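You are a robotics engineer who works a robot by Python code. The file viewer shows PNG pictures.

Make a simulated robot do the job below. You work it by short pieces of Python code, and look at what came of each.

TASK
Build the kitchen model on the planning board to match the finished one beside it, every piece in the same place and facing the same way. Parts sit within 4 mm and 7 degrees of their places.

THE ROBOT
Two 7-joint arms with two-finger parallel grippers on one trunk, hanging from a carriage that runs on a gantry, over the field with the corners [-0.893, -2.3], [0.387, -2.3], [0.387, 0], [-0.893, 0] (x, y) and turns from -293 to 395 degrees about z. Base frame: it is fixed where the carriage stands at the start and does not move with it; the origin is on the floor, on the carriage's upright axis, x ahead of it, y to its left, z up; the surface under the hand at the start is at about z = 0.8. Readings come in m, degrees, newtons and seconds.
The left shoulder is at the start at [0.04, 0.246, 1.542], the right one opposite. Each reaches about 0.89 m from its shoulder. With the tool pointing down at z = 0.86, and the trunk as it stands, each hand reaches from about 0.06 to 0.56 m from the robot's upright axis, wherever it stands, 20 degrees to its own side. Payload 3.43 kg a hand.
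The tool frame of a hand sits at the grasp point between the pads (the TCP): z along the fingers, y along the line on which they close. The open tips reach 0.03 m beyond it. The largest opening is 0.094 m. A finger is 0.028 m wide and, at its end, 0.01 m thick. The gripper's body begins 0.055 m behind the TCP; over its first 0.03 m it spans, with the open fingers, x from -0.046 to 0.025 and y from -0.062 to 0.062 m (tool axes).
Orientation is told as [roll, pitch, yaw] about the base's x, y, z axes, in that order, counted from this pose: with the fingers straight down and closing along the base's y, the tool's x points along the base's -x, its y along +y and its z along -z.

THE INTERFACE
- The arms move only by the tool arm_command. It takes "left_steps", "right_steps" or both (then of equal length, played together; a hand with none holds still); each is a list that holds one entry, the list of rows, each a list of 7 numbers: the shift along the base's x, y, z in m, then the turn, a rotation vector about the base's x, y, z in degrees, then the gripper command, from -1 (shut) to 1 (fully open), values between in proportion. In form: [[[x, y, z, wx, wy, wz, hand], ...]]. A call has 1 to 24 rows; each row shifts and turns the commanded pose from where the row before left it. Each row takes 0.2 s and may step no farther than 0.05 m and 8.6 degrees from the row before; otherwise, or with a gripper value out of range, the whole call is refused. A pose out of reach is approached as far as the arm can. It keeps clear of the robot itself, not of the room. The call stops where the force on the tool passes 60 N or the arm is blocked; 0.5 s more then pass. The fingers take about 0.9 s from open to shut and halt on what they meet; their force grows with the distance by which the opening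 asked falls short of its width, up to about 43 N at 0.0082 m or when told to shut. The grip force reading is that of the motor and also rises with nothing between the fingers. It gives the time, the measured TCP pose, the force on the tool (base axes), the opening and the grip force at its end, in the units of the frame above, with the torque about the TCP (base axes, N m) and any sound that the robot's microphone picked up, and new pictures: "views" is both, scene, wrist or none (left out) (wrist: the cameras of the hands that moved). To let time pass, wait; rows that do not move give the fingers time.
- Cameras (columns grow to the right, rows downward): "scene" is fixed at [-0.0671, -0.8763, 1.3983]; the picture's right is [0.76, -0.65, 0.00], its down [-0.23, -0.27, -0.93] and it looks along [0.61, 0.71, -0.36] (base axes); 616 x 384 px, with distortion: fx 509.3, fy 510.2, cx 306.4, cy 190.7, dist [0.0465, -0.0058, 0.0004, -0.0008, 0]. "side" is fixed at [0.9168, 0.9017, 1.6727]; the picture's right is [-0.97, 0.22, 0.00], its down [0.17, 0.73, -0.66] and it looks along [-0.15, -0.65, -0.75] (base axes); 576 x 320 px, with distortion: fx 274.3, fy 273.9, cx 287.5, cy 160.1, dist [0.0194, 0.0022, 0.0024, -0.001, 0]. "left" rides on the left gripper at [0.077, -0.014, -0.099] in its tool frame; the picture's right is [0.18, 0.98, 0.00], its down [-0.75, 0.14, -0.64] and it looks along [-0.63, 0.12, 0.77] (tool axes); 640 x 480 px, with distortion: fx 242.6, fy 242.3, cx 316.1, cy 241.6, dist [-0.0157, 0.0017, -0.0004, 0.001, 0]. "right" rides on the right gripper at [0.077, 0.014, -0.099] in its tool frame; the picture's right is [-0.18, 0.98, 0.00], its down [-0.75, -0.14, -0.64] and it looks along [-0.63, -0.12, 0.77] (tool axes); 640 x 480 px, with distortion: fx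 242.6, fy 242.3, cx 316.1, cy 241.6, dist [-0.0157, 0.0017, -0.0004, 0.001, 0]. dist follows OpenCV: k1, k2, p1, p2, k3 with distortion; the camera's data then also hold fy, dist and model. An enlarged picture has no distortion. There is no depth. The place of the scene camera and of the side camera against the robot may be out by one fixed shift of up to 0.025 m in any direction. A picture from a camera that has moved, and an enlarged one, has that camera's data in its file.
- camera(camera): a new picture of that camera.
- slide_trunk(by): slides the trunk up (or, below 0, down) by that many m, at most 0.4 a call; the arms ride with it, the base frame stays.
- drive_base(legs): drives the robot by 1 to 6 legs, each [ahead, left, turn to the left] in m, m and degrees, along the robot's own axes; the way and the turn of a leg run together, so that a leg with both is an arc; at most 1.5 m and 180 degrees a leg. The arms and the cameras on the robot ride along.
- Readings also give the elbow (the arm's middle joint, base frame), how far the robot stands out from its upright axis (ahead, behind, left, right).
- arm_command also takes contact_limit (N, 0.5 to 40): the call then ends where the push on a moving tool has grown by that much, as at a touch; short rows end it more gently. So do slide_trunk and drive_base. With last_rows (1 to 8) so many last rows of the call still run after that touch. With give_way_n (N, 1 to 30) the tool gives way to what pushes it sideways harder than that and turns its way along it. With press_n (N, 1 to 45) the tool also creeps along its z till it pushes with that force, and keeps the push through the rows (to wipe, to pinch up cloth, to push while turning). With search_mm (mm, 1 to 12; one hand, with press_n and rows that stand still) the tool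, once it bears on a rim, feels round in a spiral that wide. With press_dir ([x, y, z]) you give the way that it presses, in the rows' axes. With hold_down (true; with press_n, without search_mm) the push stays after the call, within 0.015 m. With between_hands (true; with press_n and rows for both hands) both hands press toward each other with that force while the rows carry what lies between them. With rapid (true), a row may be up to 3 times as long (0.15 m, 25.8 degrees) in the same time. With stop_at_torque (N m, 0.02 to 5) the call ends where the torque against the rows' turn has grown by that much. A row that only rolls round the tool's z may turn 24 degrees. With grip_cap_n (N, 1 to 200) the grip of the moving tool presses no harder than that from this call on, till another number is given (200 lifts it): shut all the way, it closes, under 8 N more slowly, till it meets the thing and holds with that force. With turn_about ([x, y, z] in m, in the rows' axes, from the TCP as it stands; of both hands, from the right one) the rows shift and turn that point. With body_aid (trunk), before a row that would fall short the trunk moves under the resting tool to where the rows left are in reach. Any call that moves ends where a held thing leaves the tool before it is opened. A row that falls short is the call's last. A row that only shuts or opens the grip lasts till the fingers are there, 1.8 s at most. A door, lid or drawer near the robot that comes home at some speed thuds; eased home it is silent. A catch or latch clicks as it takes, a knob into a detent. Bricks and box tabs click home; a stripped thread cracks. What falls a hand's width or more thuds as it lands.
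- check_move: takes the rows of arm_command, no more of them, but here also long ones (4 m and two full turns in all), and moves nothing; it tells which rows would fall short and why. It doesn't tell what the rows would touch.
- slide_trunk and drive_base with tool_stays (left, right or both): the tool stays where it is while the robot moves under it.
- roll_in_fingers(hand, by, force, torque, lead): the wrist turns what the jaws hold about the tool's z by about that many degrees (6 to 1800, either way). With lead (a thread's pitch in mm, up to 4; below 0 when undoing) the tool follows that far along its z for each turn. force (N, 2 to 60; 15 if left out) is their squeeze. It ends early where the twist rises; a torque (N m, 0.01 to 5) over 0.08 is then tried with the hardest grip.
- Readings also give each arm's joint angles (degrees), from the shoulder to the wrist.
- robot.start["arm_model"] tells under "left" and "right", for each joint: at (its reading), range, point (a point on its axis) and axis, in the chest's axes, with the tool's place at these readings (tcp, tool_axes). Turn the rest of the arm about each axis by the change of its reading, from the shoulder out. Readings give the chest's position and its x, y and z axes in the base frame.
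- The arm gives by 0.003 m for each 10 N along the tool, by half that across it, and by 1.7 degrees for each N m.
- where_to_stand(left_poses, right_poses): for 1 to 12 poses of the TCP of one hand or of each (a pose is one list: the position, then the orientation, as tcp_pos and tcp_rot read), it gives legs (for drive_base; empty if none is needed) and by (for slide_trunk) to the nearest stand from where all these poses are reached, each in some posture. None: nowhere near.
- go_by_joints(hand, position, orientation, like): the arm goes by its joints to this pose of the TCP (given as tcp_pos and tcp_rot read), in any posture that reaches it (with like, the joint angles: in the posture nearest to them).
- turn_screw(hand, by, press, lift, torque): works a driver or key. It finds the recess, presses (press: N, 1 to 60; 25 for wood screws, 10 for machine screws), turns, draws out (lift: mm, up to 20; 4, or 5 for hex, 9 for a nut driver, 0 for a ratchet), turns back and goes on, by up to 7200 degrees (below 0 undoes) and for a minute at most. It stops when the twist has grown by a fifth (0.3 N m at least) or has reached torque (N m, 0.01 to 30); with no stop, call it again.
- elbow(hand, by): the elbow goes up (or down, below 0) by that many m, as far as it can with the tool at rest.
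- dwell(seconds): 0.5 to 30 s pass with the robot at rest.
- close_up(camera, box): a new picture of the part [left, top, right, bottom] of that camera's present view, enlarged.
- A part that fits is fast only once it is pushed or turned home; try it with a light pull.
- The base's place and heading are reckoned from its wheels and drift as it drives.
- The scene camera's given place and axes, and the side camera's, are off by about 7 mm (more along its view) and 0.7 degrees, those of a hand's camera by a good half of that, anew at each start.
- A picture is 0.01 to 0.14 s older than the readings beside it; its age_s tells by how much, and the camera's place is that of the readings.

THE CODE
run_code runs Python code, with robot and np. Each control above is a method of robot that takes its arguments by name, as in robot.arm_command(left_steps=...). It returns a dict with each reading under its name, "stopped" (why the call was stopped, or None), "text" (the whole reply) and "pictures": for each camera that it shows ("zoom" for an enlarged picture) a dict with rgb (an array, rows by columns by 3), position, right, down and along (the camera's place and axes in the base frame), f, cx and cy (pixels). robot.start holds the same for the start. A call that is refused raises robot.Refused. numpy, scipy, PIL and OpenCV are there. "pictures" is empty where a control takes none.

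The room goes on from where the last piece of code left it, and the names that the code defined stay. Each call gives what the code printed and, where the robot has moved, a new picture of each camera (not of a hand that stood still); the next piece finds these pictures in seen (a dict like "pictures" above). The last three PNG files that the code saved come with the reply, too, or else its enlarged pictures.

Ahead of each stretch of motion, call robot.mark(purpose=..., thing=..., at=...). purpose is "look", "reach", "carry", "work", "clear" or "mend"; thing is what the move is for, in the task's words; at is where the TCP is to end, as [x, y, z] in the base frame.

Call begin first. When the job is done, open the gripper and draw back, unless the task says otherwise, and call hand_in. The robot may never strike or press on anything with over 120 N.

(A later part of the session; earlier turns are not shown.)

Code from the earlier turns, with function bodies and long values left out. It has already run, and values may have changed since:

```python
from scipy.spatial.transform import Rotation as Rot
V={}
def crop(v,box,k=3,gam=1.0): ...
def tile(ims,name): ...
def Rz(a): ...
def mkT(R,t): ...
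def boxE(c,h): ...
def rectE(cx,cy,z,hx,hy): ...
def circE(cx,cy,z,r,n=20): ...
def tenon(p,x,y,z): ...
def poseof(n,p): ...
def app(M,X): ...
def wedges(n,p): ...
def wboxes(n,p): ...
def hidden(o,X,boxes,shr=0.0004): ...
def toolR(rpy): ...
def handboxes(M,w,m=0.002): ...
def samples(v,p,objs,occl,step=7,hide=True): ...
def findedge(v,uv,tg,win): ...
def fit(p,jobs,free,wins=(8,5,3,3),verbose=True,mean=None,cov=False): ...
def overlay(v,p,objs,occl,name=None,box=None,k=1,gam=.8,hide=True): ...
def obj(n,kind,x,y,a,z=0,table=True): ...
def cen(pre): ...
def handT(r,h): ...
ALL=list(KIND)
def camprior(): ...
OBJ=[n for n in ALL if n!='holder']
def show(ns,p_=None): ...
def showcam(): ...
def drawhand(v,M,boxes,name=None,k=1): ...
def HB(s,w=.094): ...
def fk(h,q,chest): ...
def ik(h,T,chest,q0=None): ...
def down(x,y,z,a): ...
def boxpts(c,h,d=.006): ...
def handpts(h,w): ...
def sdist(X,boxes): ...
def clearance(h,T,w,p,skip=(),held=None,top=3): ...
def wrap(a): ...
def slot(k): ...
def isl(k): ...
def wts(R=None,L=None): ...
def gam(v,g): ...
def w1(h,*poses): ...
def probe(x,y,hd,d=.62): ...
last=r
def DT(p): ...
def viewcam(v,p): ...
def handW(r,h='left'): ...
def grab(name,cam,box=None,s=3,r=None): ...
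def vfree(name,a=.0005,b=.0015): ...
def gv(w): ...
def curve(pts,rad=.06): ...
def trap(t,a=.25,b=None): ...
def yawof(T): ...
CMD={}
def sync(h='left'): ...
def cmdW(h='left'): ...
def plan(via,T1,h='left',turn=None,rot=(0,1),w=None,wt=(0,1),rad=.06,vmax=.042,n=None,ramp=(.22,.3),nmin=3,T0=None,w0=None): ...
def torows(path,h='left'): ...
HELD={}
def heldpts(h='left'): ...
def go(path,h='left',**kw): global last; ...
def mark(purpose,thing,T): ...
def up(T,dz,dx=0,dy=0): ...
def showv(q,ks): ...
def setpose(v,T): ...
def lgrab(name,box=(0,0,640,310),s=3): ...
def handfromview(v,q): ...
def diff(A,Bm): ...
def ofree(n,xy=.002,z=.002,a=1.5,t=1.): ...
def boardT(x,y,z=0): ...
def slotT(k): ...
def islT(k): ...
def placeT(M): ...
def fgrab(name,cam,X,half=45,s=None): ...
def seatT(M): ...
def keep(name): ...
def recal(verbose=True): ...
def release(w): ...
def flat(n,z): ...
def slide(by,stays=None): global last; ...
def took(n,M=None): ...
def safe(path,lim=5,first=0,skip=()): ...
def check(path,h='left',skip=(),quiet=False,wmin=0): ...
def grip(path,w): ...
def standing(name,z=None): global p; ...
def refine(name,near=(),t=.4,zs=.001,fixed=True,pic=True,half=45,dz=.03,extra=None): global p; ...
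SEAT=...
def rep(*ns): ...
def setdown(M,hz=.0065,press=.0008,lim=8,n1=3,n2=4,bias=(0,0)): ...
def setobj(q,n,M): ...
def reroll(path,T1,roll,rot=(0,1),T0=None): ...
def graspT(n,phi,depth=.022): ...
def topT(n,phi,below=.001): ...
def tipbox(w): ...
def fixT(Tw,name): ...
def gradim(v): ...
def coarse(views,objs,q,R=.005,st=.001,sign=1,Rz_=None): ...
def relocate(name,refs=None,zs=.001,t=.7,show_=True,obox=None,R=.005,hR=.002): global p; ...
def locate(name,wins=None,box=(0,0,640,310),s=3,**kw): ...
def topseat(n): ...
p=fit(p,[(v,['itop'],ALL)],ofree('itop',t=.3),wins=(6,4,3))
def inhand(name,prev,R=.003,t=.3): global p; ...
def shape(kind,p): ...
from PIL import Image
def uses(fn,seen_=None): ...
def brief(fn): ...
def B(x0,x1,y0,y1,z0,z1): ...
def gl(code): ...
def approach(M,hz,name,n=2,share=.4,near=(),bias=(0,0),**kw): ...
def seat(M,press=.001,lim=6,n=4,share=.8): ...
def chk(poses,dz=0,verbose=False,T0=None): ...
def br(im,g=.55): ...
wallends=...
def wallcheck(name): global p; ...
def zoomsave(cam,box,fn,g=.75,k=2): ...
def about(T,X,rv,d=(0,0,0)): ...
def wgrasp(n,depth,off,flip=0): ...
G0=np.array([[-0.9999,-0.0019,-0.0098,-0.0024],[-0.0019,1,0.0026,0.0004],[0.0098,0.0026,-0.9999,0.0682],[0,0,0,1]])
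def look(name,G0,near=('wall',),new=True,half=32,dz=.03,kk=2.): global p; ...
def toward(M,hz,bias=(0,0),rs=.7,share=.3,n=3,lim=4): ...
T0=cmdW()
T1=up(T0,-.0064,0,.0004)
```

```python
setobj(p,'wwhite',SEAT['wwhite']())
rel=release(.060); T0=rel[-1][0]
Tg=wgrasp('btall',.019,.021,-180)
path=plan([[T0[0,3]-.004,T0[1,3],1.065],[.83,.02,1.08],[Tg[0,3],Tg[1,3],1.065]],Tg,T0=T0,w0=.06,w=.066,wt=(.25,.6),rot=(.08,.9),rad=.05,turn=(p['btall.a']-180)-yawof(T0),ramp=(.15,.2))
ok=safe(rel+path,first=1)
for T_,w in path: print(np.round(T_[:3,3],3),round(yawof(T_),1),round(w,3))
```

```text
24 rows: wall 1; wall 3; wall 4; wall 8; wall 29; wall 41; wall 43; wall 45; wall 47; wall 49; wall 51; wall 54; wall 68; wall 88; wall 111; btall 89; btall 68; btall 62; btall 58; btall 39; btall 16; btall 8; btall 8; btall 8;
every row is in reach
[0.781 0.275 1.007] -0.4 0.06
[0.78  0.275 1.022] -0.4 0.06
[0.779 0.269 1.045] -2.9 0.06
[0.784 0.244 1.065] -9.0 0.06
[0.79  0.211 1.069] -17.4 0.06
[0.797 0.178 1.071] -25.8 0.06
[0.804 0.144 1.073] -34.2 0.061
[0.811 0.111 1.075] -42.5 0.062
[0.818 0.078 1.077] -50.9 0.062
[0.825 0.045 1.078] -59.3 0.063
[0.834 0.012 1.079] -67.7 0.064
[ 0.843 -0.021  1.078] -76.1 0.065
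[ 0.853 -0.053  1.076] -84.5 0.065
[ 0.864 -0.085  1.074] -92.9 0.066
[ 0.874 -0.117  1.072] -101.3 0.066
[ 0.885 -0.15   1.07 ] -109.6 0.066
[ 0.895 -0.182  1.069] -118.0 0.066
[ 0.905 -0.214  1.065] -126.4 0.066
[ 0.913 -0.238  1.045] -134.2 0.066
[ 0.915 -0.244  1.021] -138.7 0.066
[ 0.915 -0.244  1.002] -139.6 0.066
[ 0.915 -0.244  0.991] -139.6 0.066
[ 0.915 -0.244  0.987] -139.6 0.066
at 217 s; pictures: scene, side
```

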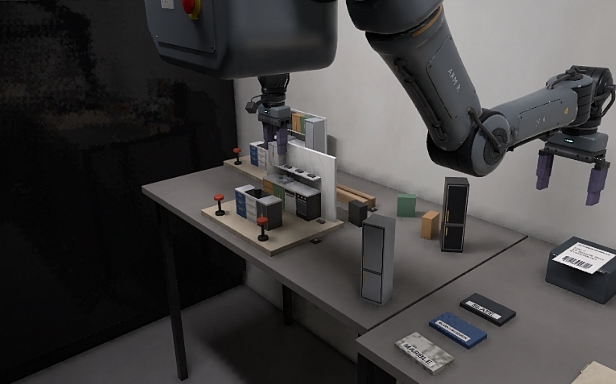

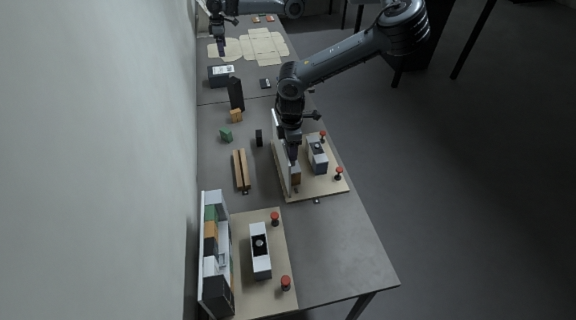

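```python
path=plan([[T0[0,3]-.010,T0[1,3],1.065],[.83,.02,1.08],[Tg[0,3],Tg[1,3],1.065]],Tg,T0=T0,w0=.06,w=.066,wt=(.25,.6),rot=(.08,.9),rad=.05,turn=(p['btall.a']-180)-yawof(T0),ramp=(.15,.2))
mark('clear','white wall unit',T0); go(rel)
mark('reach','black tall unit',Tg); go(path)
locate('l71'); refine('l71',['btall'],dz=.13,half=50,extra=ofree('btall',xy=.002,z=.0001,a=1,t=0))
print(diff(V['l71']['H'],wgrasp('btall',.019,.021,-180)))
```

```text
t 218.2 tcp [0.7803, 0.2746, 1.0015] [0.4, -0.8, -0.1] err mm [ 0.1  0.  -0.1] [-0.  0. -0.] F [0.1, 0.0, -0.1] w 0.0597 0.0 q [60.1, 82.1, -90.9, 97.4, -59.6, -8.2, 109.9] chest z 1.4511 []
t 223.2 tcp [0.9181, -0.244, 0.9835] [-0.3, 0.1, -139.4] err mm [ 1.2  0.6 -3.2] [ 0.29  0.12 -0.11] F [-0.5, 0.0, 0.3] w 0.0655 0.0 q [80.8, -1.8, -118.9, 54.3, -61.5, 8.3, 18.0] chest z 1.4509 []
fit n=334 med|r|=0.49 px
hand - command [-0.95  0.47 -3.37] [0.3  0.04 0.15]
fit n=560 med|r|=0.26 px
hand - command [-1.27  0.29 -3.55] [ 0.37 -0.01  0.12]
(array([-1.05,  0.47, -3.55]), array([ 0.37, -0.01, -0.05]))
at 223 s; pictures: scene, left, side, a.png, b.png
```

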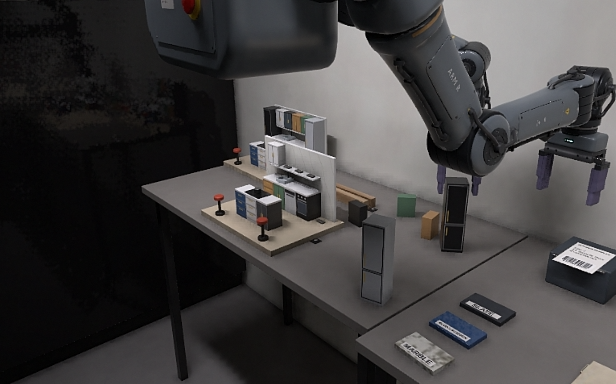

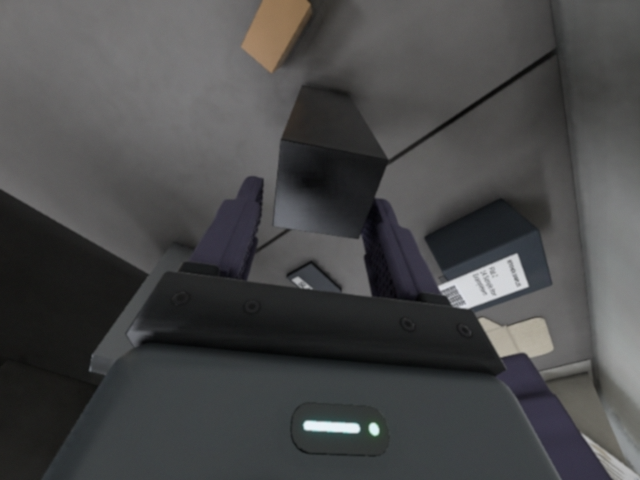

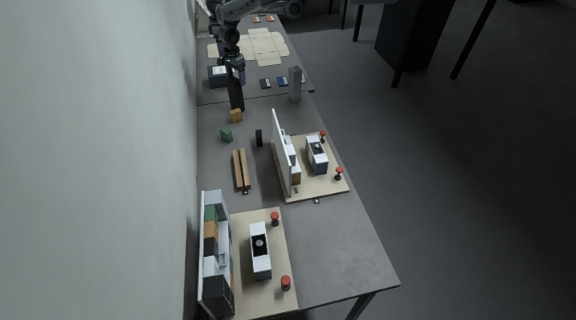

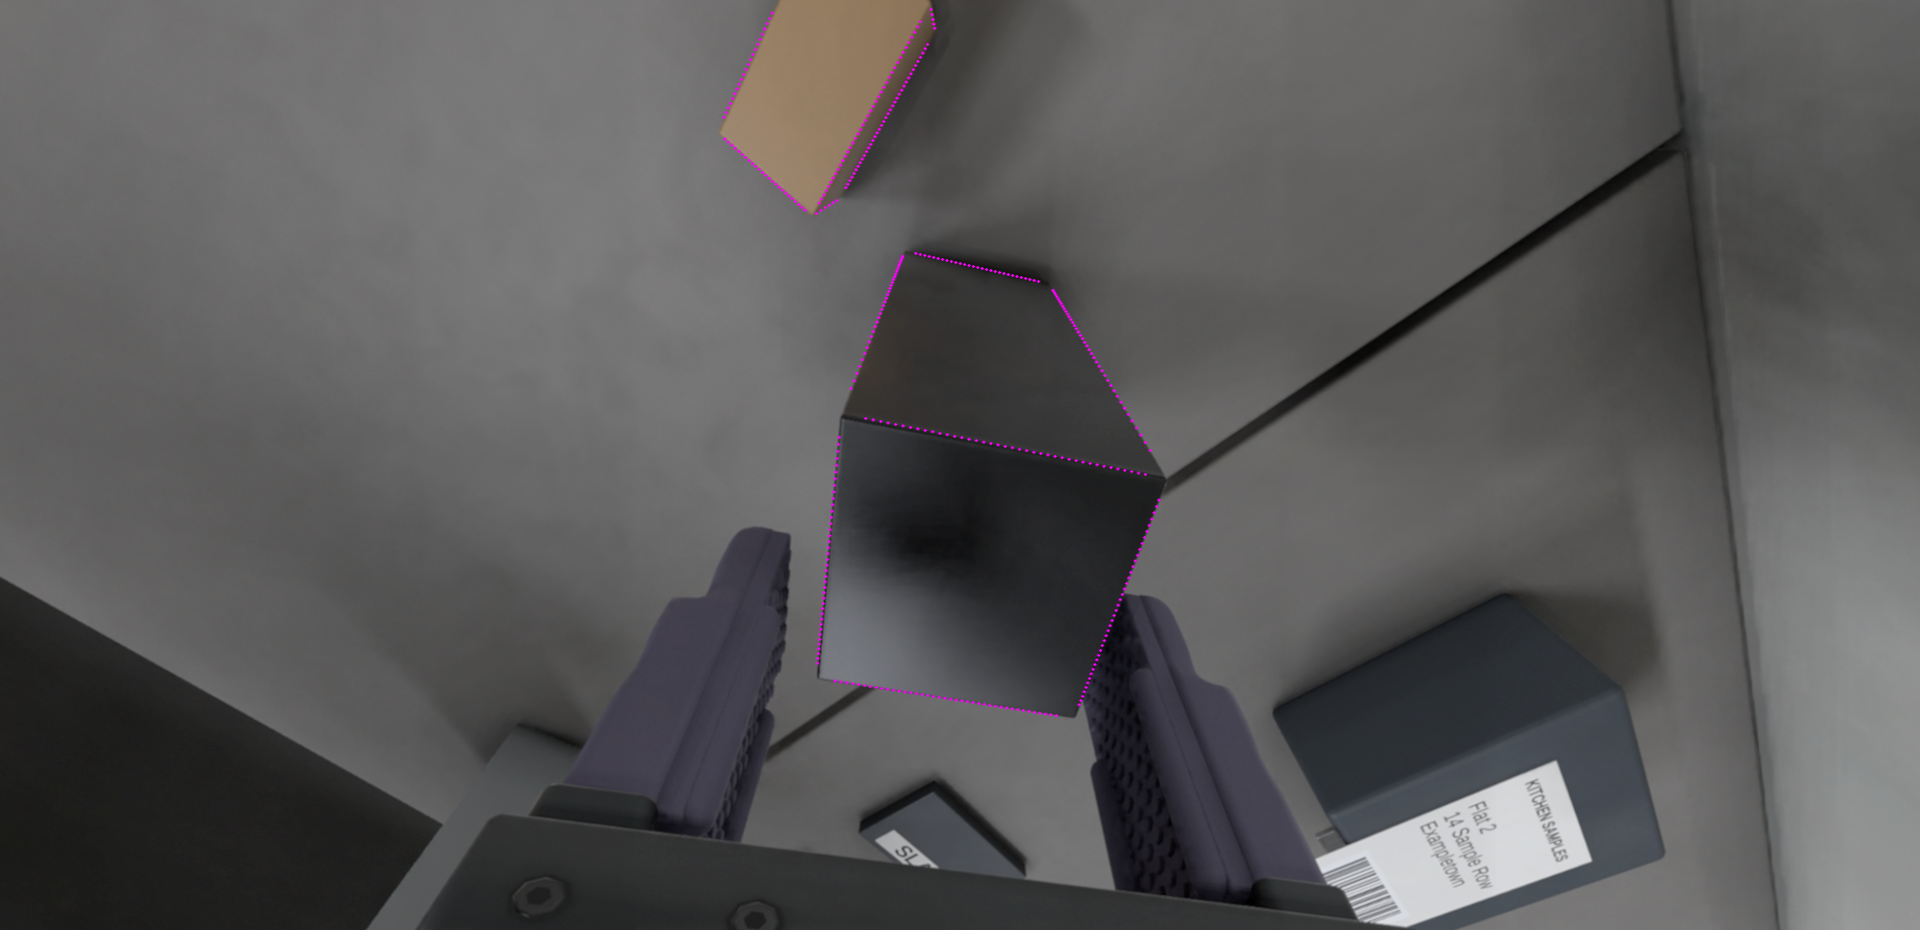

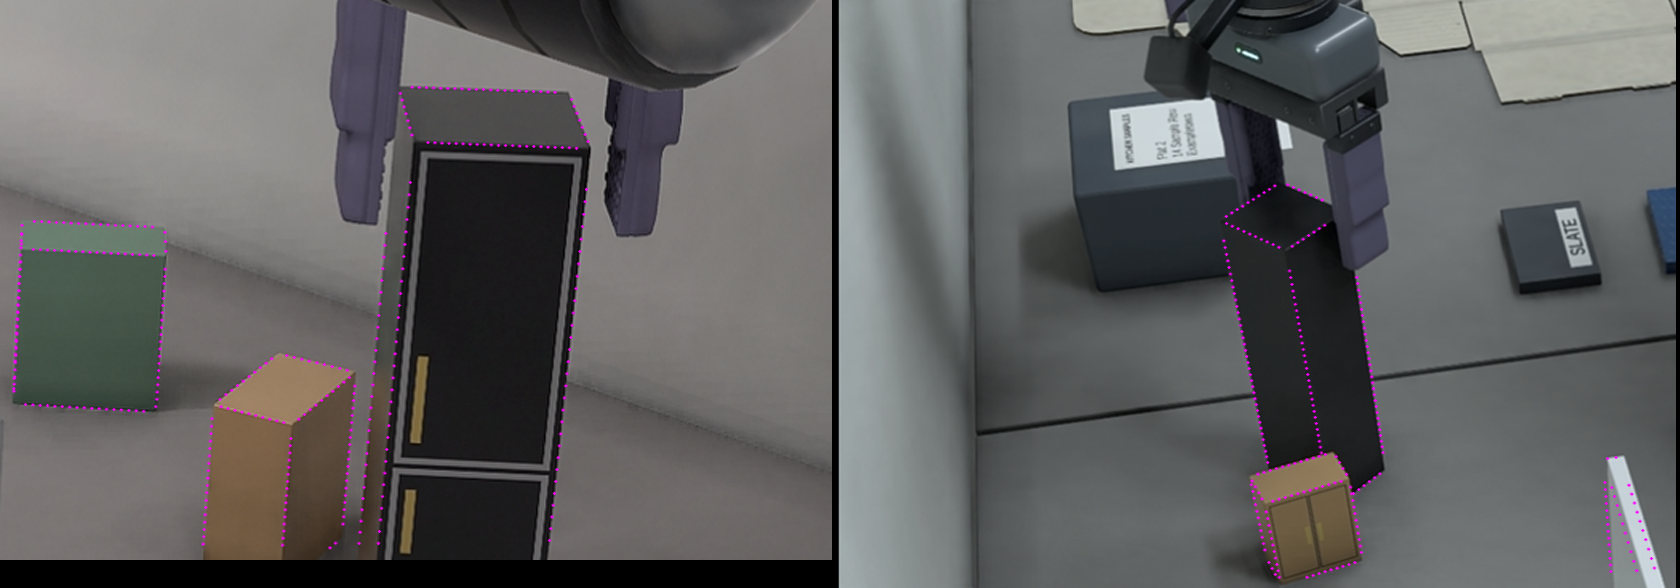

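```python
go([(cmdW(),0.)]*2); Tg=V['l71']['H'].copy(); took('btall'); locate('l72'); standing('l72'); GB=HELD['left'][1].copy()
def wallfit(extra=()):
    global p
    X=poseof('wall',p)[:3,3]+[0,0,-.07]; a_=fgrab('fs','scene',X,75); b_=fgrab('fd','side',X,55)
    obs=['wall']+list(extra); f=ofree('wall',xy=.003,z=.0003,a=.3,t=1)
    for k in extra: f.update(ofree(k,xy=.002,z=.001,a=1,t=1))
    p=fit(p,[(a_,obs,ALL),(b_,obs,ALL)],f,wins=(8,5,3,3)); wallends(); rep(*obs)
    tile([overlay(a_,p,OBJ,ALL,k=1.3),overlay(b_,p,OBJ,ALL,k=1.3)],'b.png')
wallfit(['wwhite'])
```

```text
t 224.3 tcp [0.9181, -0.2439, 0.9834] [-0.2, 0.1, -139.3] err mm [ 1.2  0.7 -3.3] [ 0.22  0.05 -0.01] F [-0.9, 0.2, -1.1] w 0.0494 43.0 q [80.8, -1.7, -118.9, 54.5, -61.4, 8.2, 18.1] chest z 1.4509 []
fit n=121 med|r|=0.29 px
hand - command [-0.72  0.79 -0.21] [ 0.16 -0.04  0.08]
fit n=201 med|r|=0.26 px
held - expected [-0.04 -0.92  0.29] [-0.03  0.1  -0.17]
fit n=145 med|r|=0.52 px
[[ 1.     -0.0026  0.0023  0.0196]
 [-0.0026 -1.     -0.0017  0.0012]
 [ 0.0023  0.0017 -1.      0.1878]]
fit n=667 med|r|=0.23 px
bottom +y [  0.62  -0.88 -10.86]
bottom -y [ -0.14  -0.88 -10.99]
top [ -0.88  -0.96 181.57]
wall - seat [-0.88 -0.96  0.37] [ 0.02 -0.33 -0.14]
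wwhite - seat [0.66 0.38 0.3 ] [-0.11  0.09 -0.03]
at 224 s; pictures: scene, left, side, a.png, b.png
```

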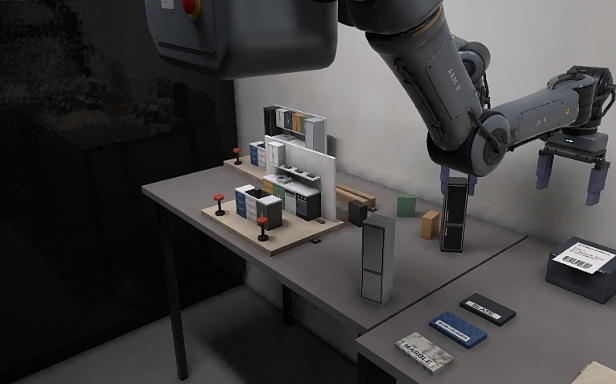

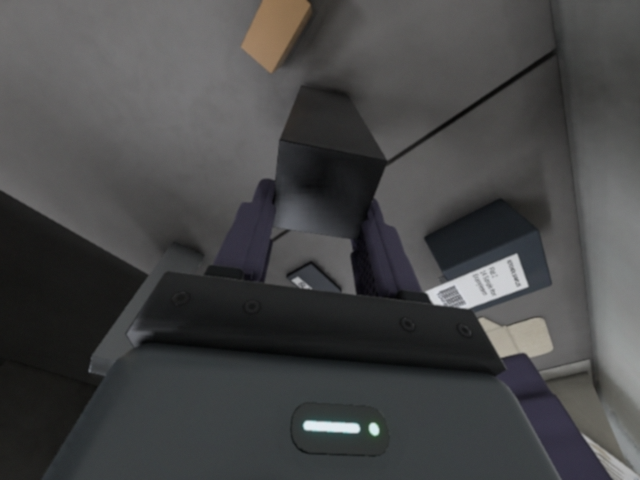

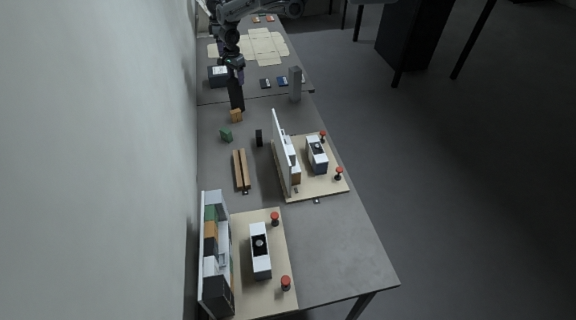

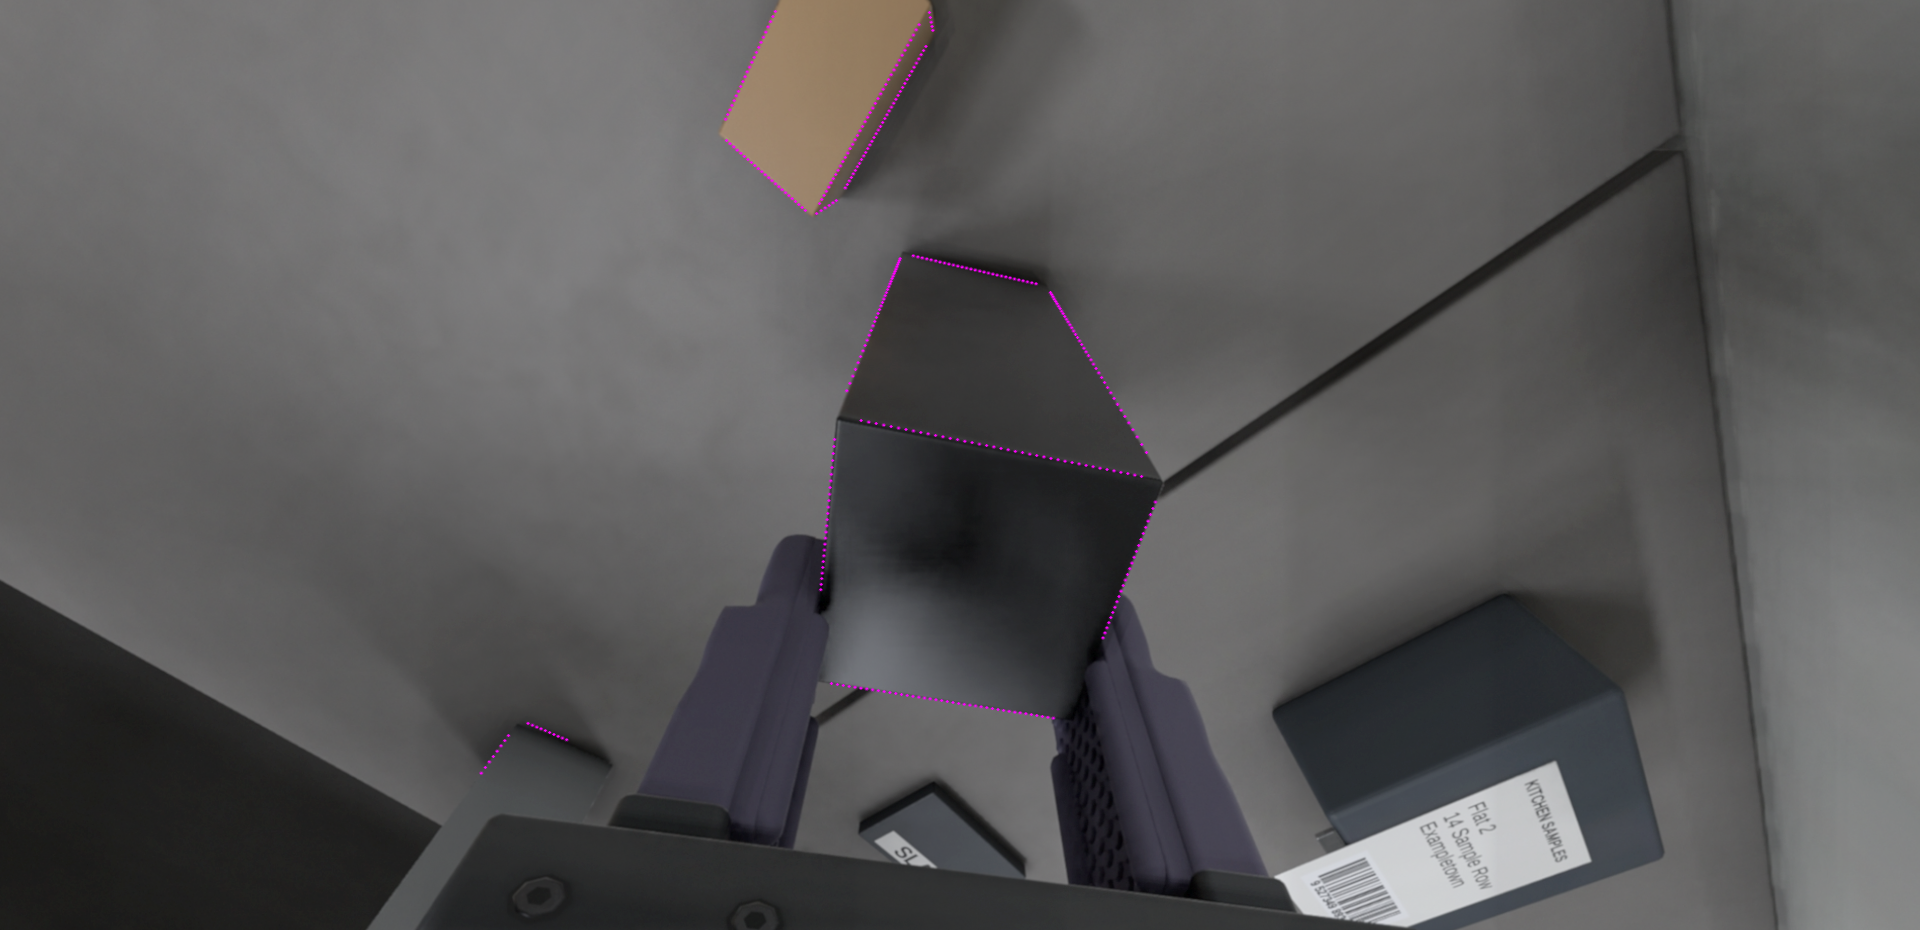

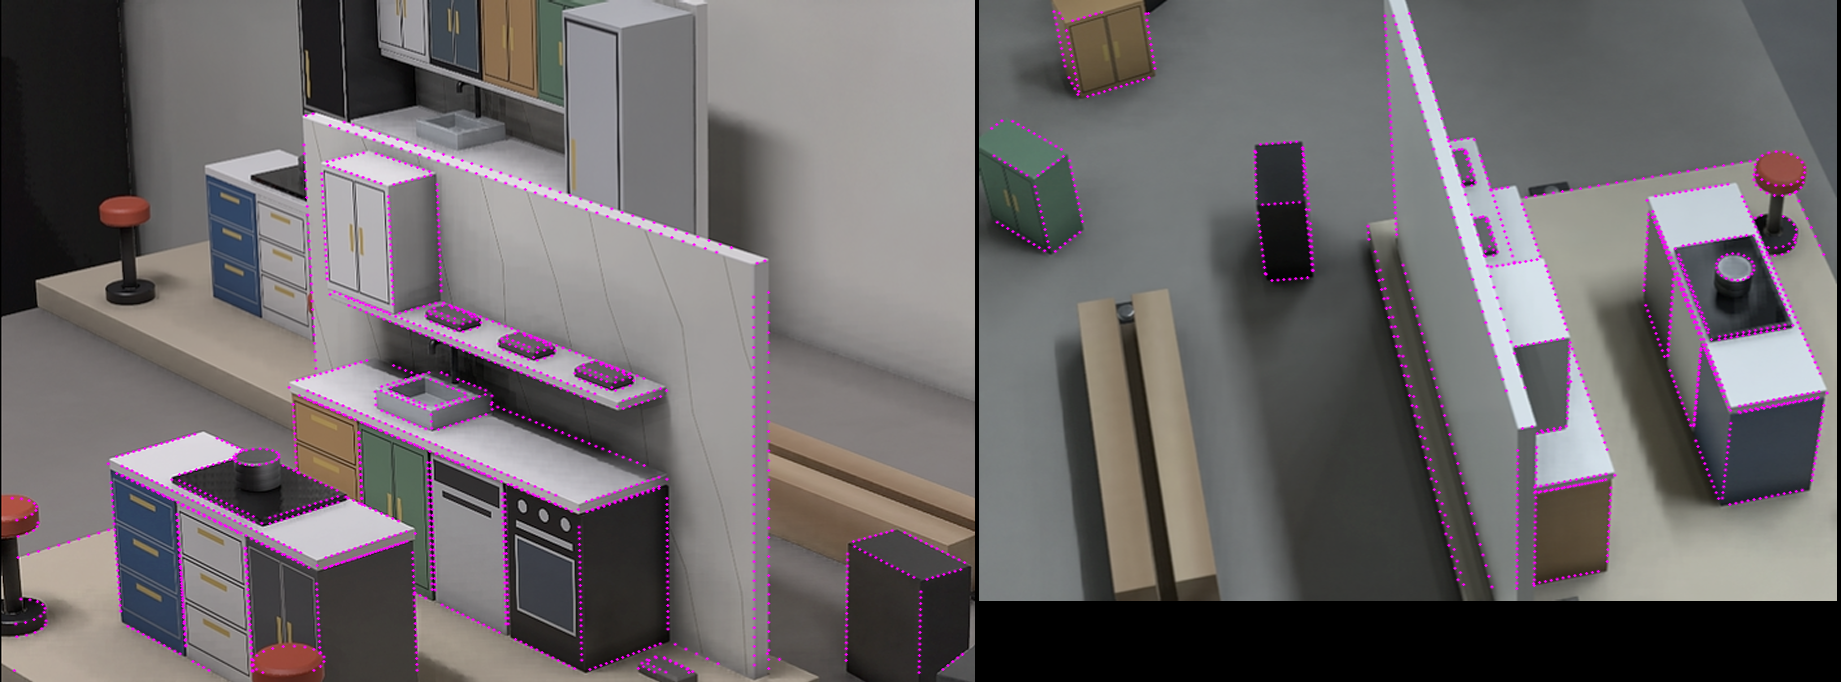

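```python
HELD['left']=('btall',np.linalg.inv(V['l71']['H'])@mkT(Rz(40.44),[.9311,-.2307,p['zt']])); v=inhand('l73','l71'); GB=HELD['left'][1].copy(); print(poseof('btall',p)[:3,3])
Ts=placeT(SEAT['btall']()); Th=up(Ts,.014,-.008,.008); print(Th[:3,3],yawof(Th))
T0=cmdW()
path=plan([[T0[0,3]-.004,T0[1,3]+.002,1.035],[.70,-.03,1.10],[.694,.355,1.10],[Th[0,3]-.012,Th[1,3]+.012,1.045]],Th,rot=(.08,.45),rad=.05,vmax=.042,ramp=(.16,.24))
ok=safe(path,first=1)
for T_,w in path: print(np.round(T_[:3,3],3),round(yawof(T_),1),np.round((T_@GB)[:3,3],3))
```

```text
fit n=207 med|r|=0.27 px
[[ 1.      0.0025  0.0058  0.0201]
 [ 0.0025 -1.     -0.0042  0.0012]
 [ 0.0058  0.0043 -1.      0.1841]]
[ 0.93   -0.2307  0.7997]
[0.7431 0.3359 1.0129] 179.9153395371486
25 rows: table 6; table 16; worange 15; worange 12; worange 21; worange 39; worange 63; wblack 86; wblack 87; wall 70; wall 54; ltop 46; ltop 25; ltop 25; ltop 25; sink 19; sink 19; sink 20; ltop 25; ltop 18; ltop 23; ltop 18; wall 13; wall 10; wall 8;
every row is in reach
[ 0.915 -0.244  0.992] -139.6 [ 0.931 -0.232  0.808]
[ 0.913 -0.243  1.007] -139.6 [ 0.929 -0.23   0.823]
[ 0.903 -0.233  1.028] -141.8 [ 0.919 -0.222  0.844]
[ 0.881 -0.212  1.044] -146.8 [ 0.898 -0.201  0.86 ]
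[ 0.853 -0.184  1.053] -151.7 [ 0.871 -0.175  0.869]
[ 0.825 -0.156  1.062] -156.7 [ 0.844 -0.148  0.877]
[ 0.797 -0.128  1.07 ] -161.7 [ 0.817 -0.122  0.886]
[ 0.769 -0.1    1.079] -166.7 [ 0.79  -0.096  0.895]
[ 0.741 -0.072  1.087] -171.6 [ 0.762 -0.069  0.903]
[ 0.716 -0.041  1.095] -176.6 [ 0.737 -0.041  0.911]
[ 0.702 -0.004  1.099] -179.9 [ 0.723 -0.004  0.915]
[0.699 0.036 1.1  ] 179.9 [0.72  0.036 0.916]
[0.698 0.077 1.1  ] 179.9 [0.72  0.076 0.916]
[0.698 0.117 1.1  ] 179.9 [0.719 0.117 0.916]
[0.697 0.157 1.1  ] 179.9 [0.718 0.157 0.916]
[0.696 0.198 1.1  ] 179.9 [0.718 0.197 0.916]
[0.696 0.238 1.1  ] 179.9 [0.717 0.238 0.916]
[0.695 0.279 1.1  ] 179.9 [0.716 0.278 0.916]
[0.695 0.319 1.099] 179.9 [0.716 0.319 0.915]
[0.704 0.35  1.085] 179.9 [0.725 0.349 0.901]
[0.721 0.349 1.06 ] 179.9 [0.742 0.349 0.876]
[0.732 0.345 1.04 ] 179.9 [0.753 0.344 0.856]
[0.739 0.34  1.025] 179.9 [0.76  0.34  0.841]
[0.742 0.337 1.016] 179.9 [0.763 0.337 0.832]
[0.743 0.336 1.013] 179.9 [0.764 0.335 0.829]
at 224 s; pictures: scene, side, 1509_zoom.png, 1510_zoom.png, 1511_zoom.png
```

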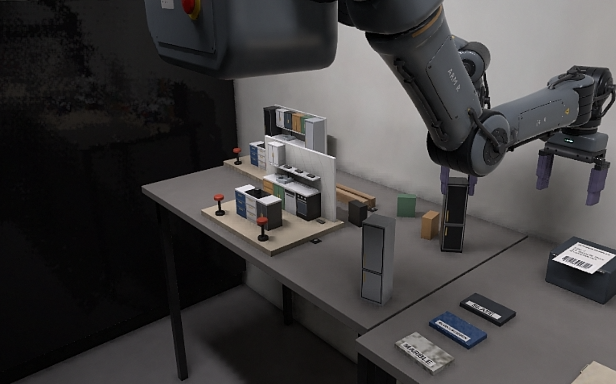

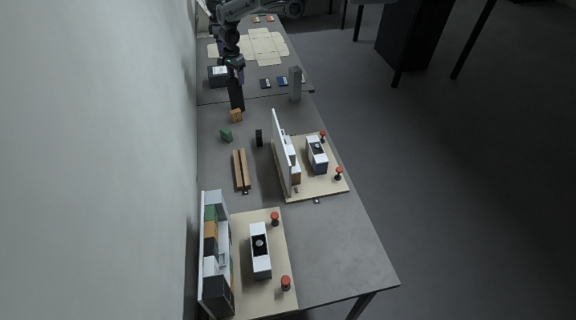

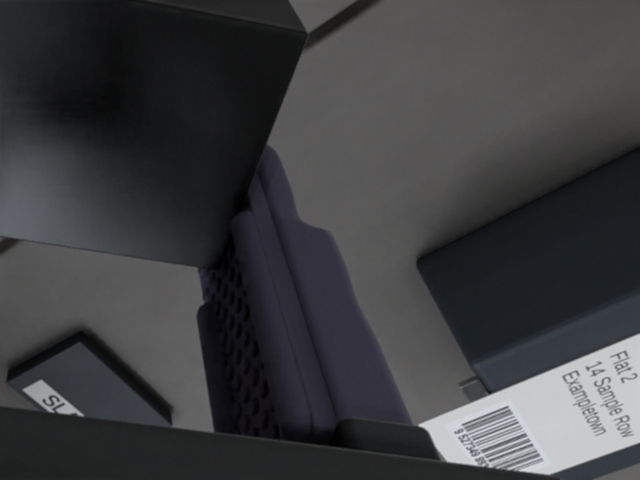

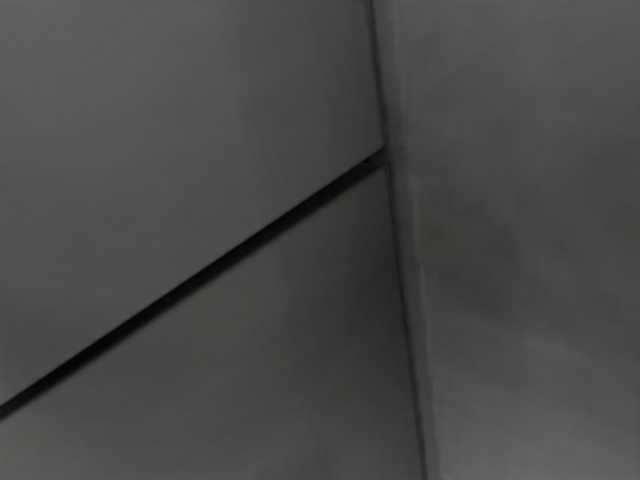

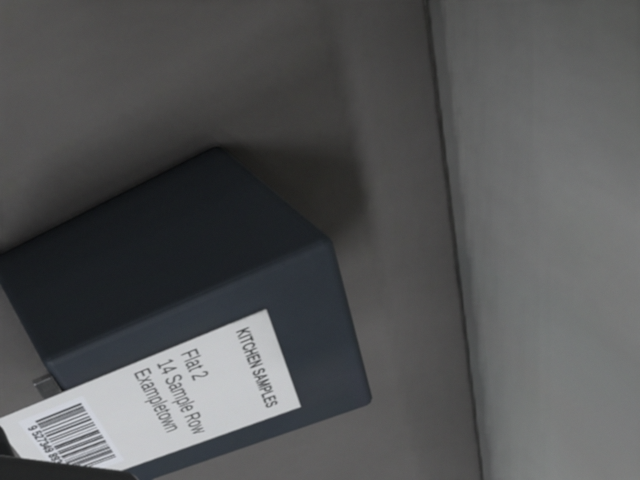

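```python
path=plan([[T0[0,3]-.012,T0[1,3]-.002,1.04],[.70,-.04,1.10],[.694,.355,1.10],[Th[0,3]-.012,Th[1,3]+.012,1.045]],Th,rot=(.08,.45),rad=.05,vmax=.045,ramp=(.16,.24))
if len(path)<=24 and safe(path,first=1):
    mark('carry','black tall unit',Ts); go(path); look('l74',GB,near=('wall','wwhite','orange','ltop'),half=60,dz=.09,kk=1.5)
```

```text
23 rows: table 6; table 18; worange 20; worange 20; worange 34; worange 57; worange 85; wblack 94; wall 79; wall 59; ltop 50; ltop 25; ltop 25; ltop 25; sink 19; sink 19; sink 20; ltop 22; ltop 19; ltop 20; wall 14; wall 10; wall 8;
every row is in reach
t 229.5 tcp [0.741, 0.3357, 1.0097] [-0.4, 0.6, 179.9] err mm [-1.2  0.9 -2.6] [ 0.16 -0.27 -0.28] F [-0.8, 0.0, -2.6] w 0.0494 42.6 q [84.3, 90.3, -118.0, 96.8, -56.1, -4.3, -77.9] chest z 1.4528 []
fit n=904 med|r|=0.55 px
hand - command [-1.43  1.46 -4.8 ] [ 0.11 -0.05 -0.02]
fit n=158 med|r|=0.22 px
held - expected [-0.25  0.1  -0.34] [0.07 0.07 0.13]
fit n=1460 med|r|=0.30 px
hand - command [-1.59  1.57 -4.74] [ 0.12 -0.09 -0.  ]
fit n=158 med|r|=0.23 px
in-hand check [ 0.15  0.01 -0.15] [ 0.04 -0.03  0.11]
fit n=196 med|r|=0.19 px
fixed cams check [0.73 0.14 0.23] [ 0.   -0.05 -0.07]
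btall - seat [-9.3   9.94  9.29] [ 0.12 -0.09 -0.  ]
wall - seat [-0.91 -0.84  0.37] [ 0.04 -0.3  -0.14]
wwhite - seat [0.46 0.35 0.29] [-0.13  0.05  0.26]
orange - seat [-1.   -0.2   0.32] [0.   0.   0.22]
ltop - seat [-1.14  0.09  0.06] [ 0.01 -0.2   0.32]
at 229 s; pictures: scene, left, side, b.png, a.png
```

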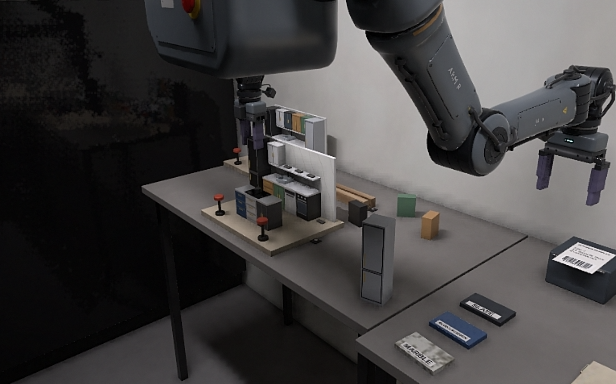

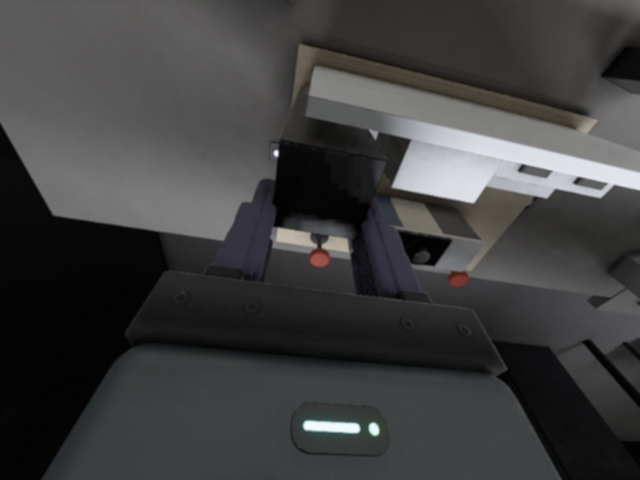

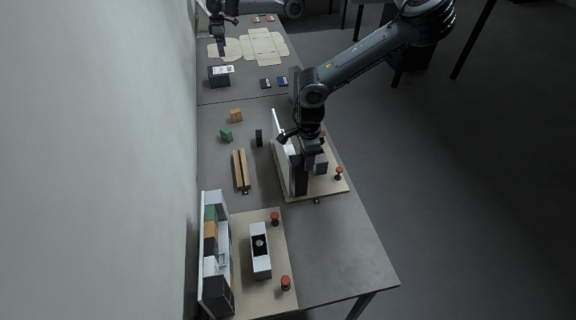

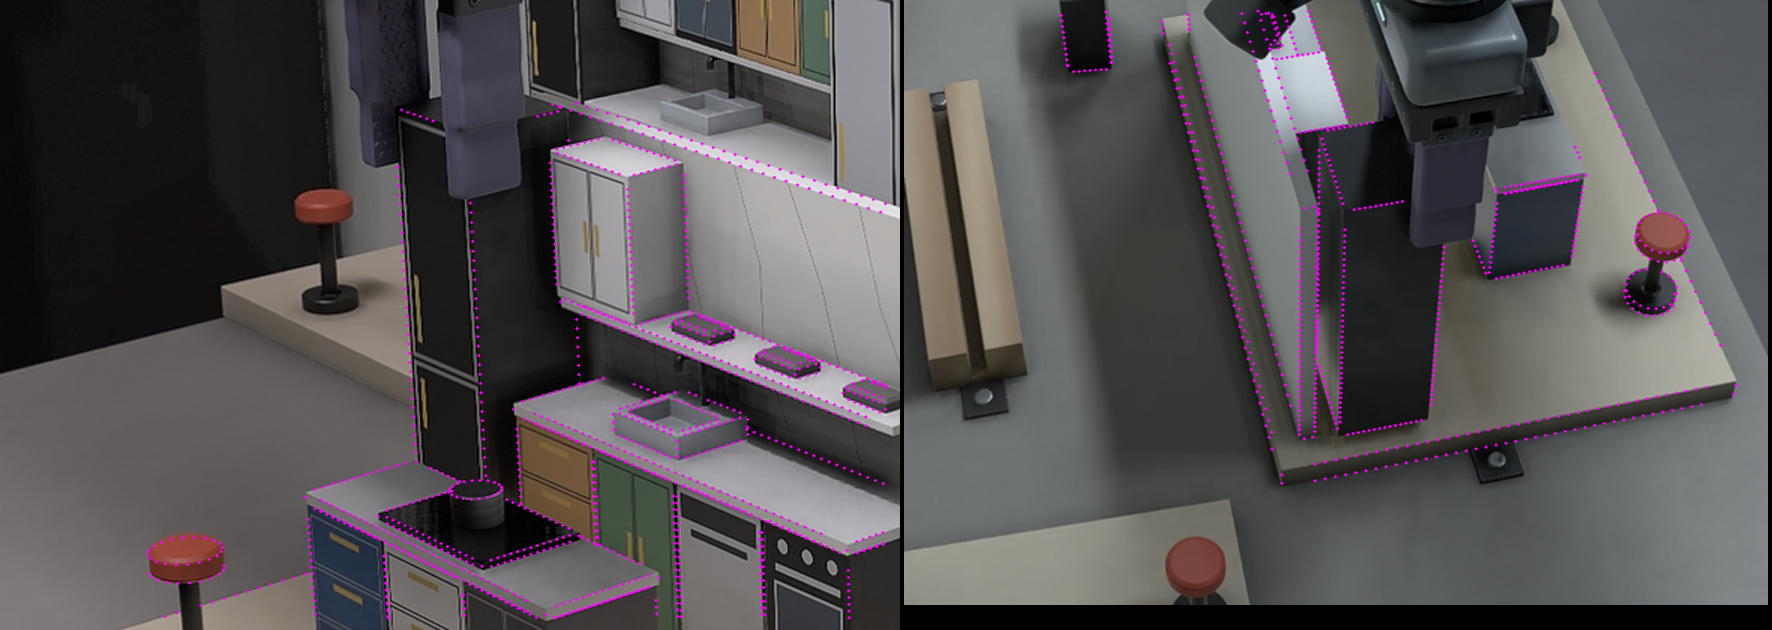

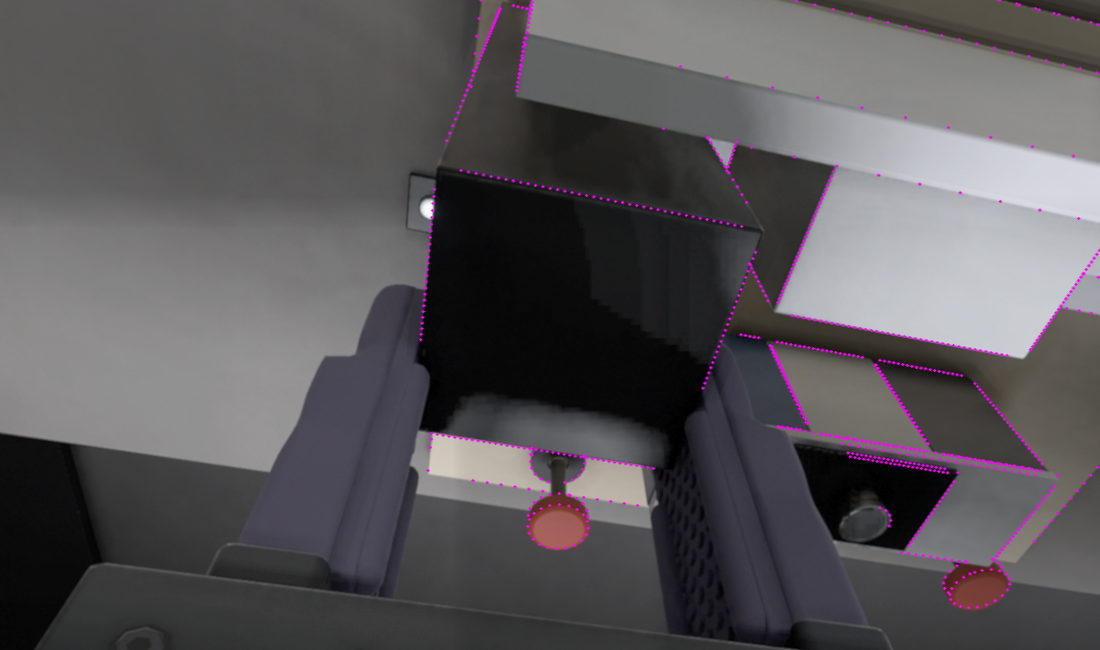

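```python
toward(SEAT['btall'](),.0075,bias=(-.0008,.0004),rs=.5); look('l75',GB,near=('wall','wwhite','orange','ltop'),half=60,dz=.09,kk=1.5)
```

```text
t 230.5 tcp [0.7512, 0.3272, 1.0089] [-0.4, 0.6, 180.0] err mm [ 0.6  1.4 -1.7] [ 0.22 -0.31 -0.18] F [-0.1, -0.7, -1.9] w 0.0494 42.9 q [84.1, 88.6, -117.6, 96.8, -56.2, -4.4, -76.1] chest z 1.4528 []
fit n=819 med|r|=0.46 px
hand - command [-0.72  1.18 -3.1 ] [ 0.17 -0.19  0.  ]
fit n=126 med|r|=0.26 px
held - expected [-0.31  0.56  0.34] [0.22 0.33 0.05]
fit n=1419 med|r|=0.31 px
hand - command [-0.78  1.19 -3.09] [ 0.17 -0.21  0.01]
fit n=123 med|r|=0.27 px
in-hand check [ 0.26 -0.12 -0.09] [ 0.01 -0.07  0.15]
fit n=159 med|r|=0.29 px
fixed cams check [0.74 0.13 0.14] [ 0.01  0.07 -0.13]
btall - seat [0.04 0.46 9.2 ] [ 0.11 -0.17  0.01]
wall - seat [-0.96 -0.79  0.37] [ 0.   -0.33 -0.12]
wwhite - seat [0.51 0.35 0.39] [-0.09  0.09 -0.  ]
orange - seat [-1.02 -0.17  0.32] [0.   0.   0.17]
ltop - seat [-1.2  -0.    0.07] [ 0.01 -0.2   0.38]
at 230 s; pictures: scene, left, side, b.png, a.png
```

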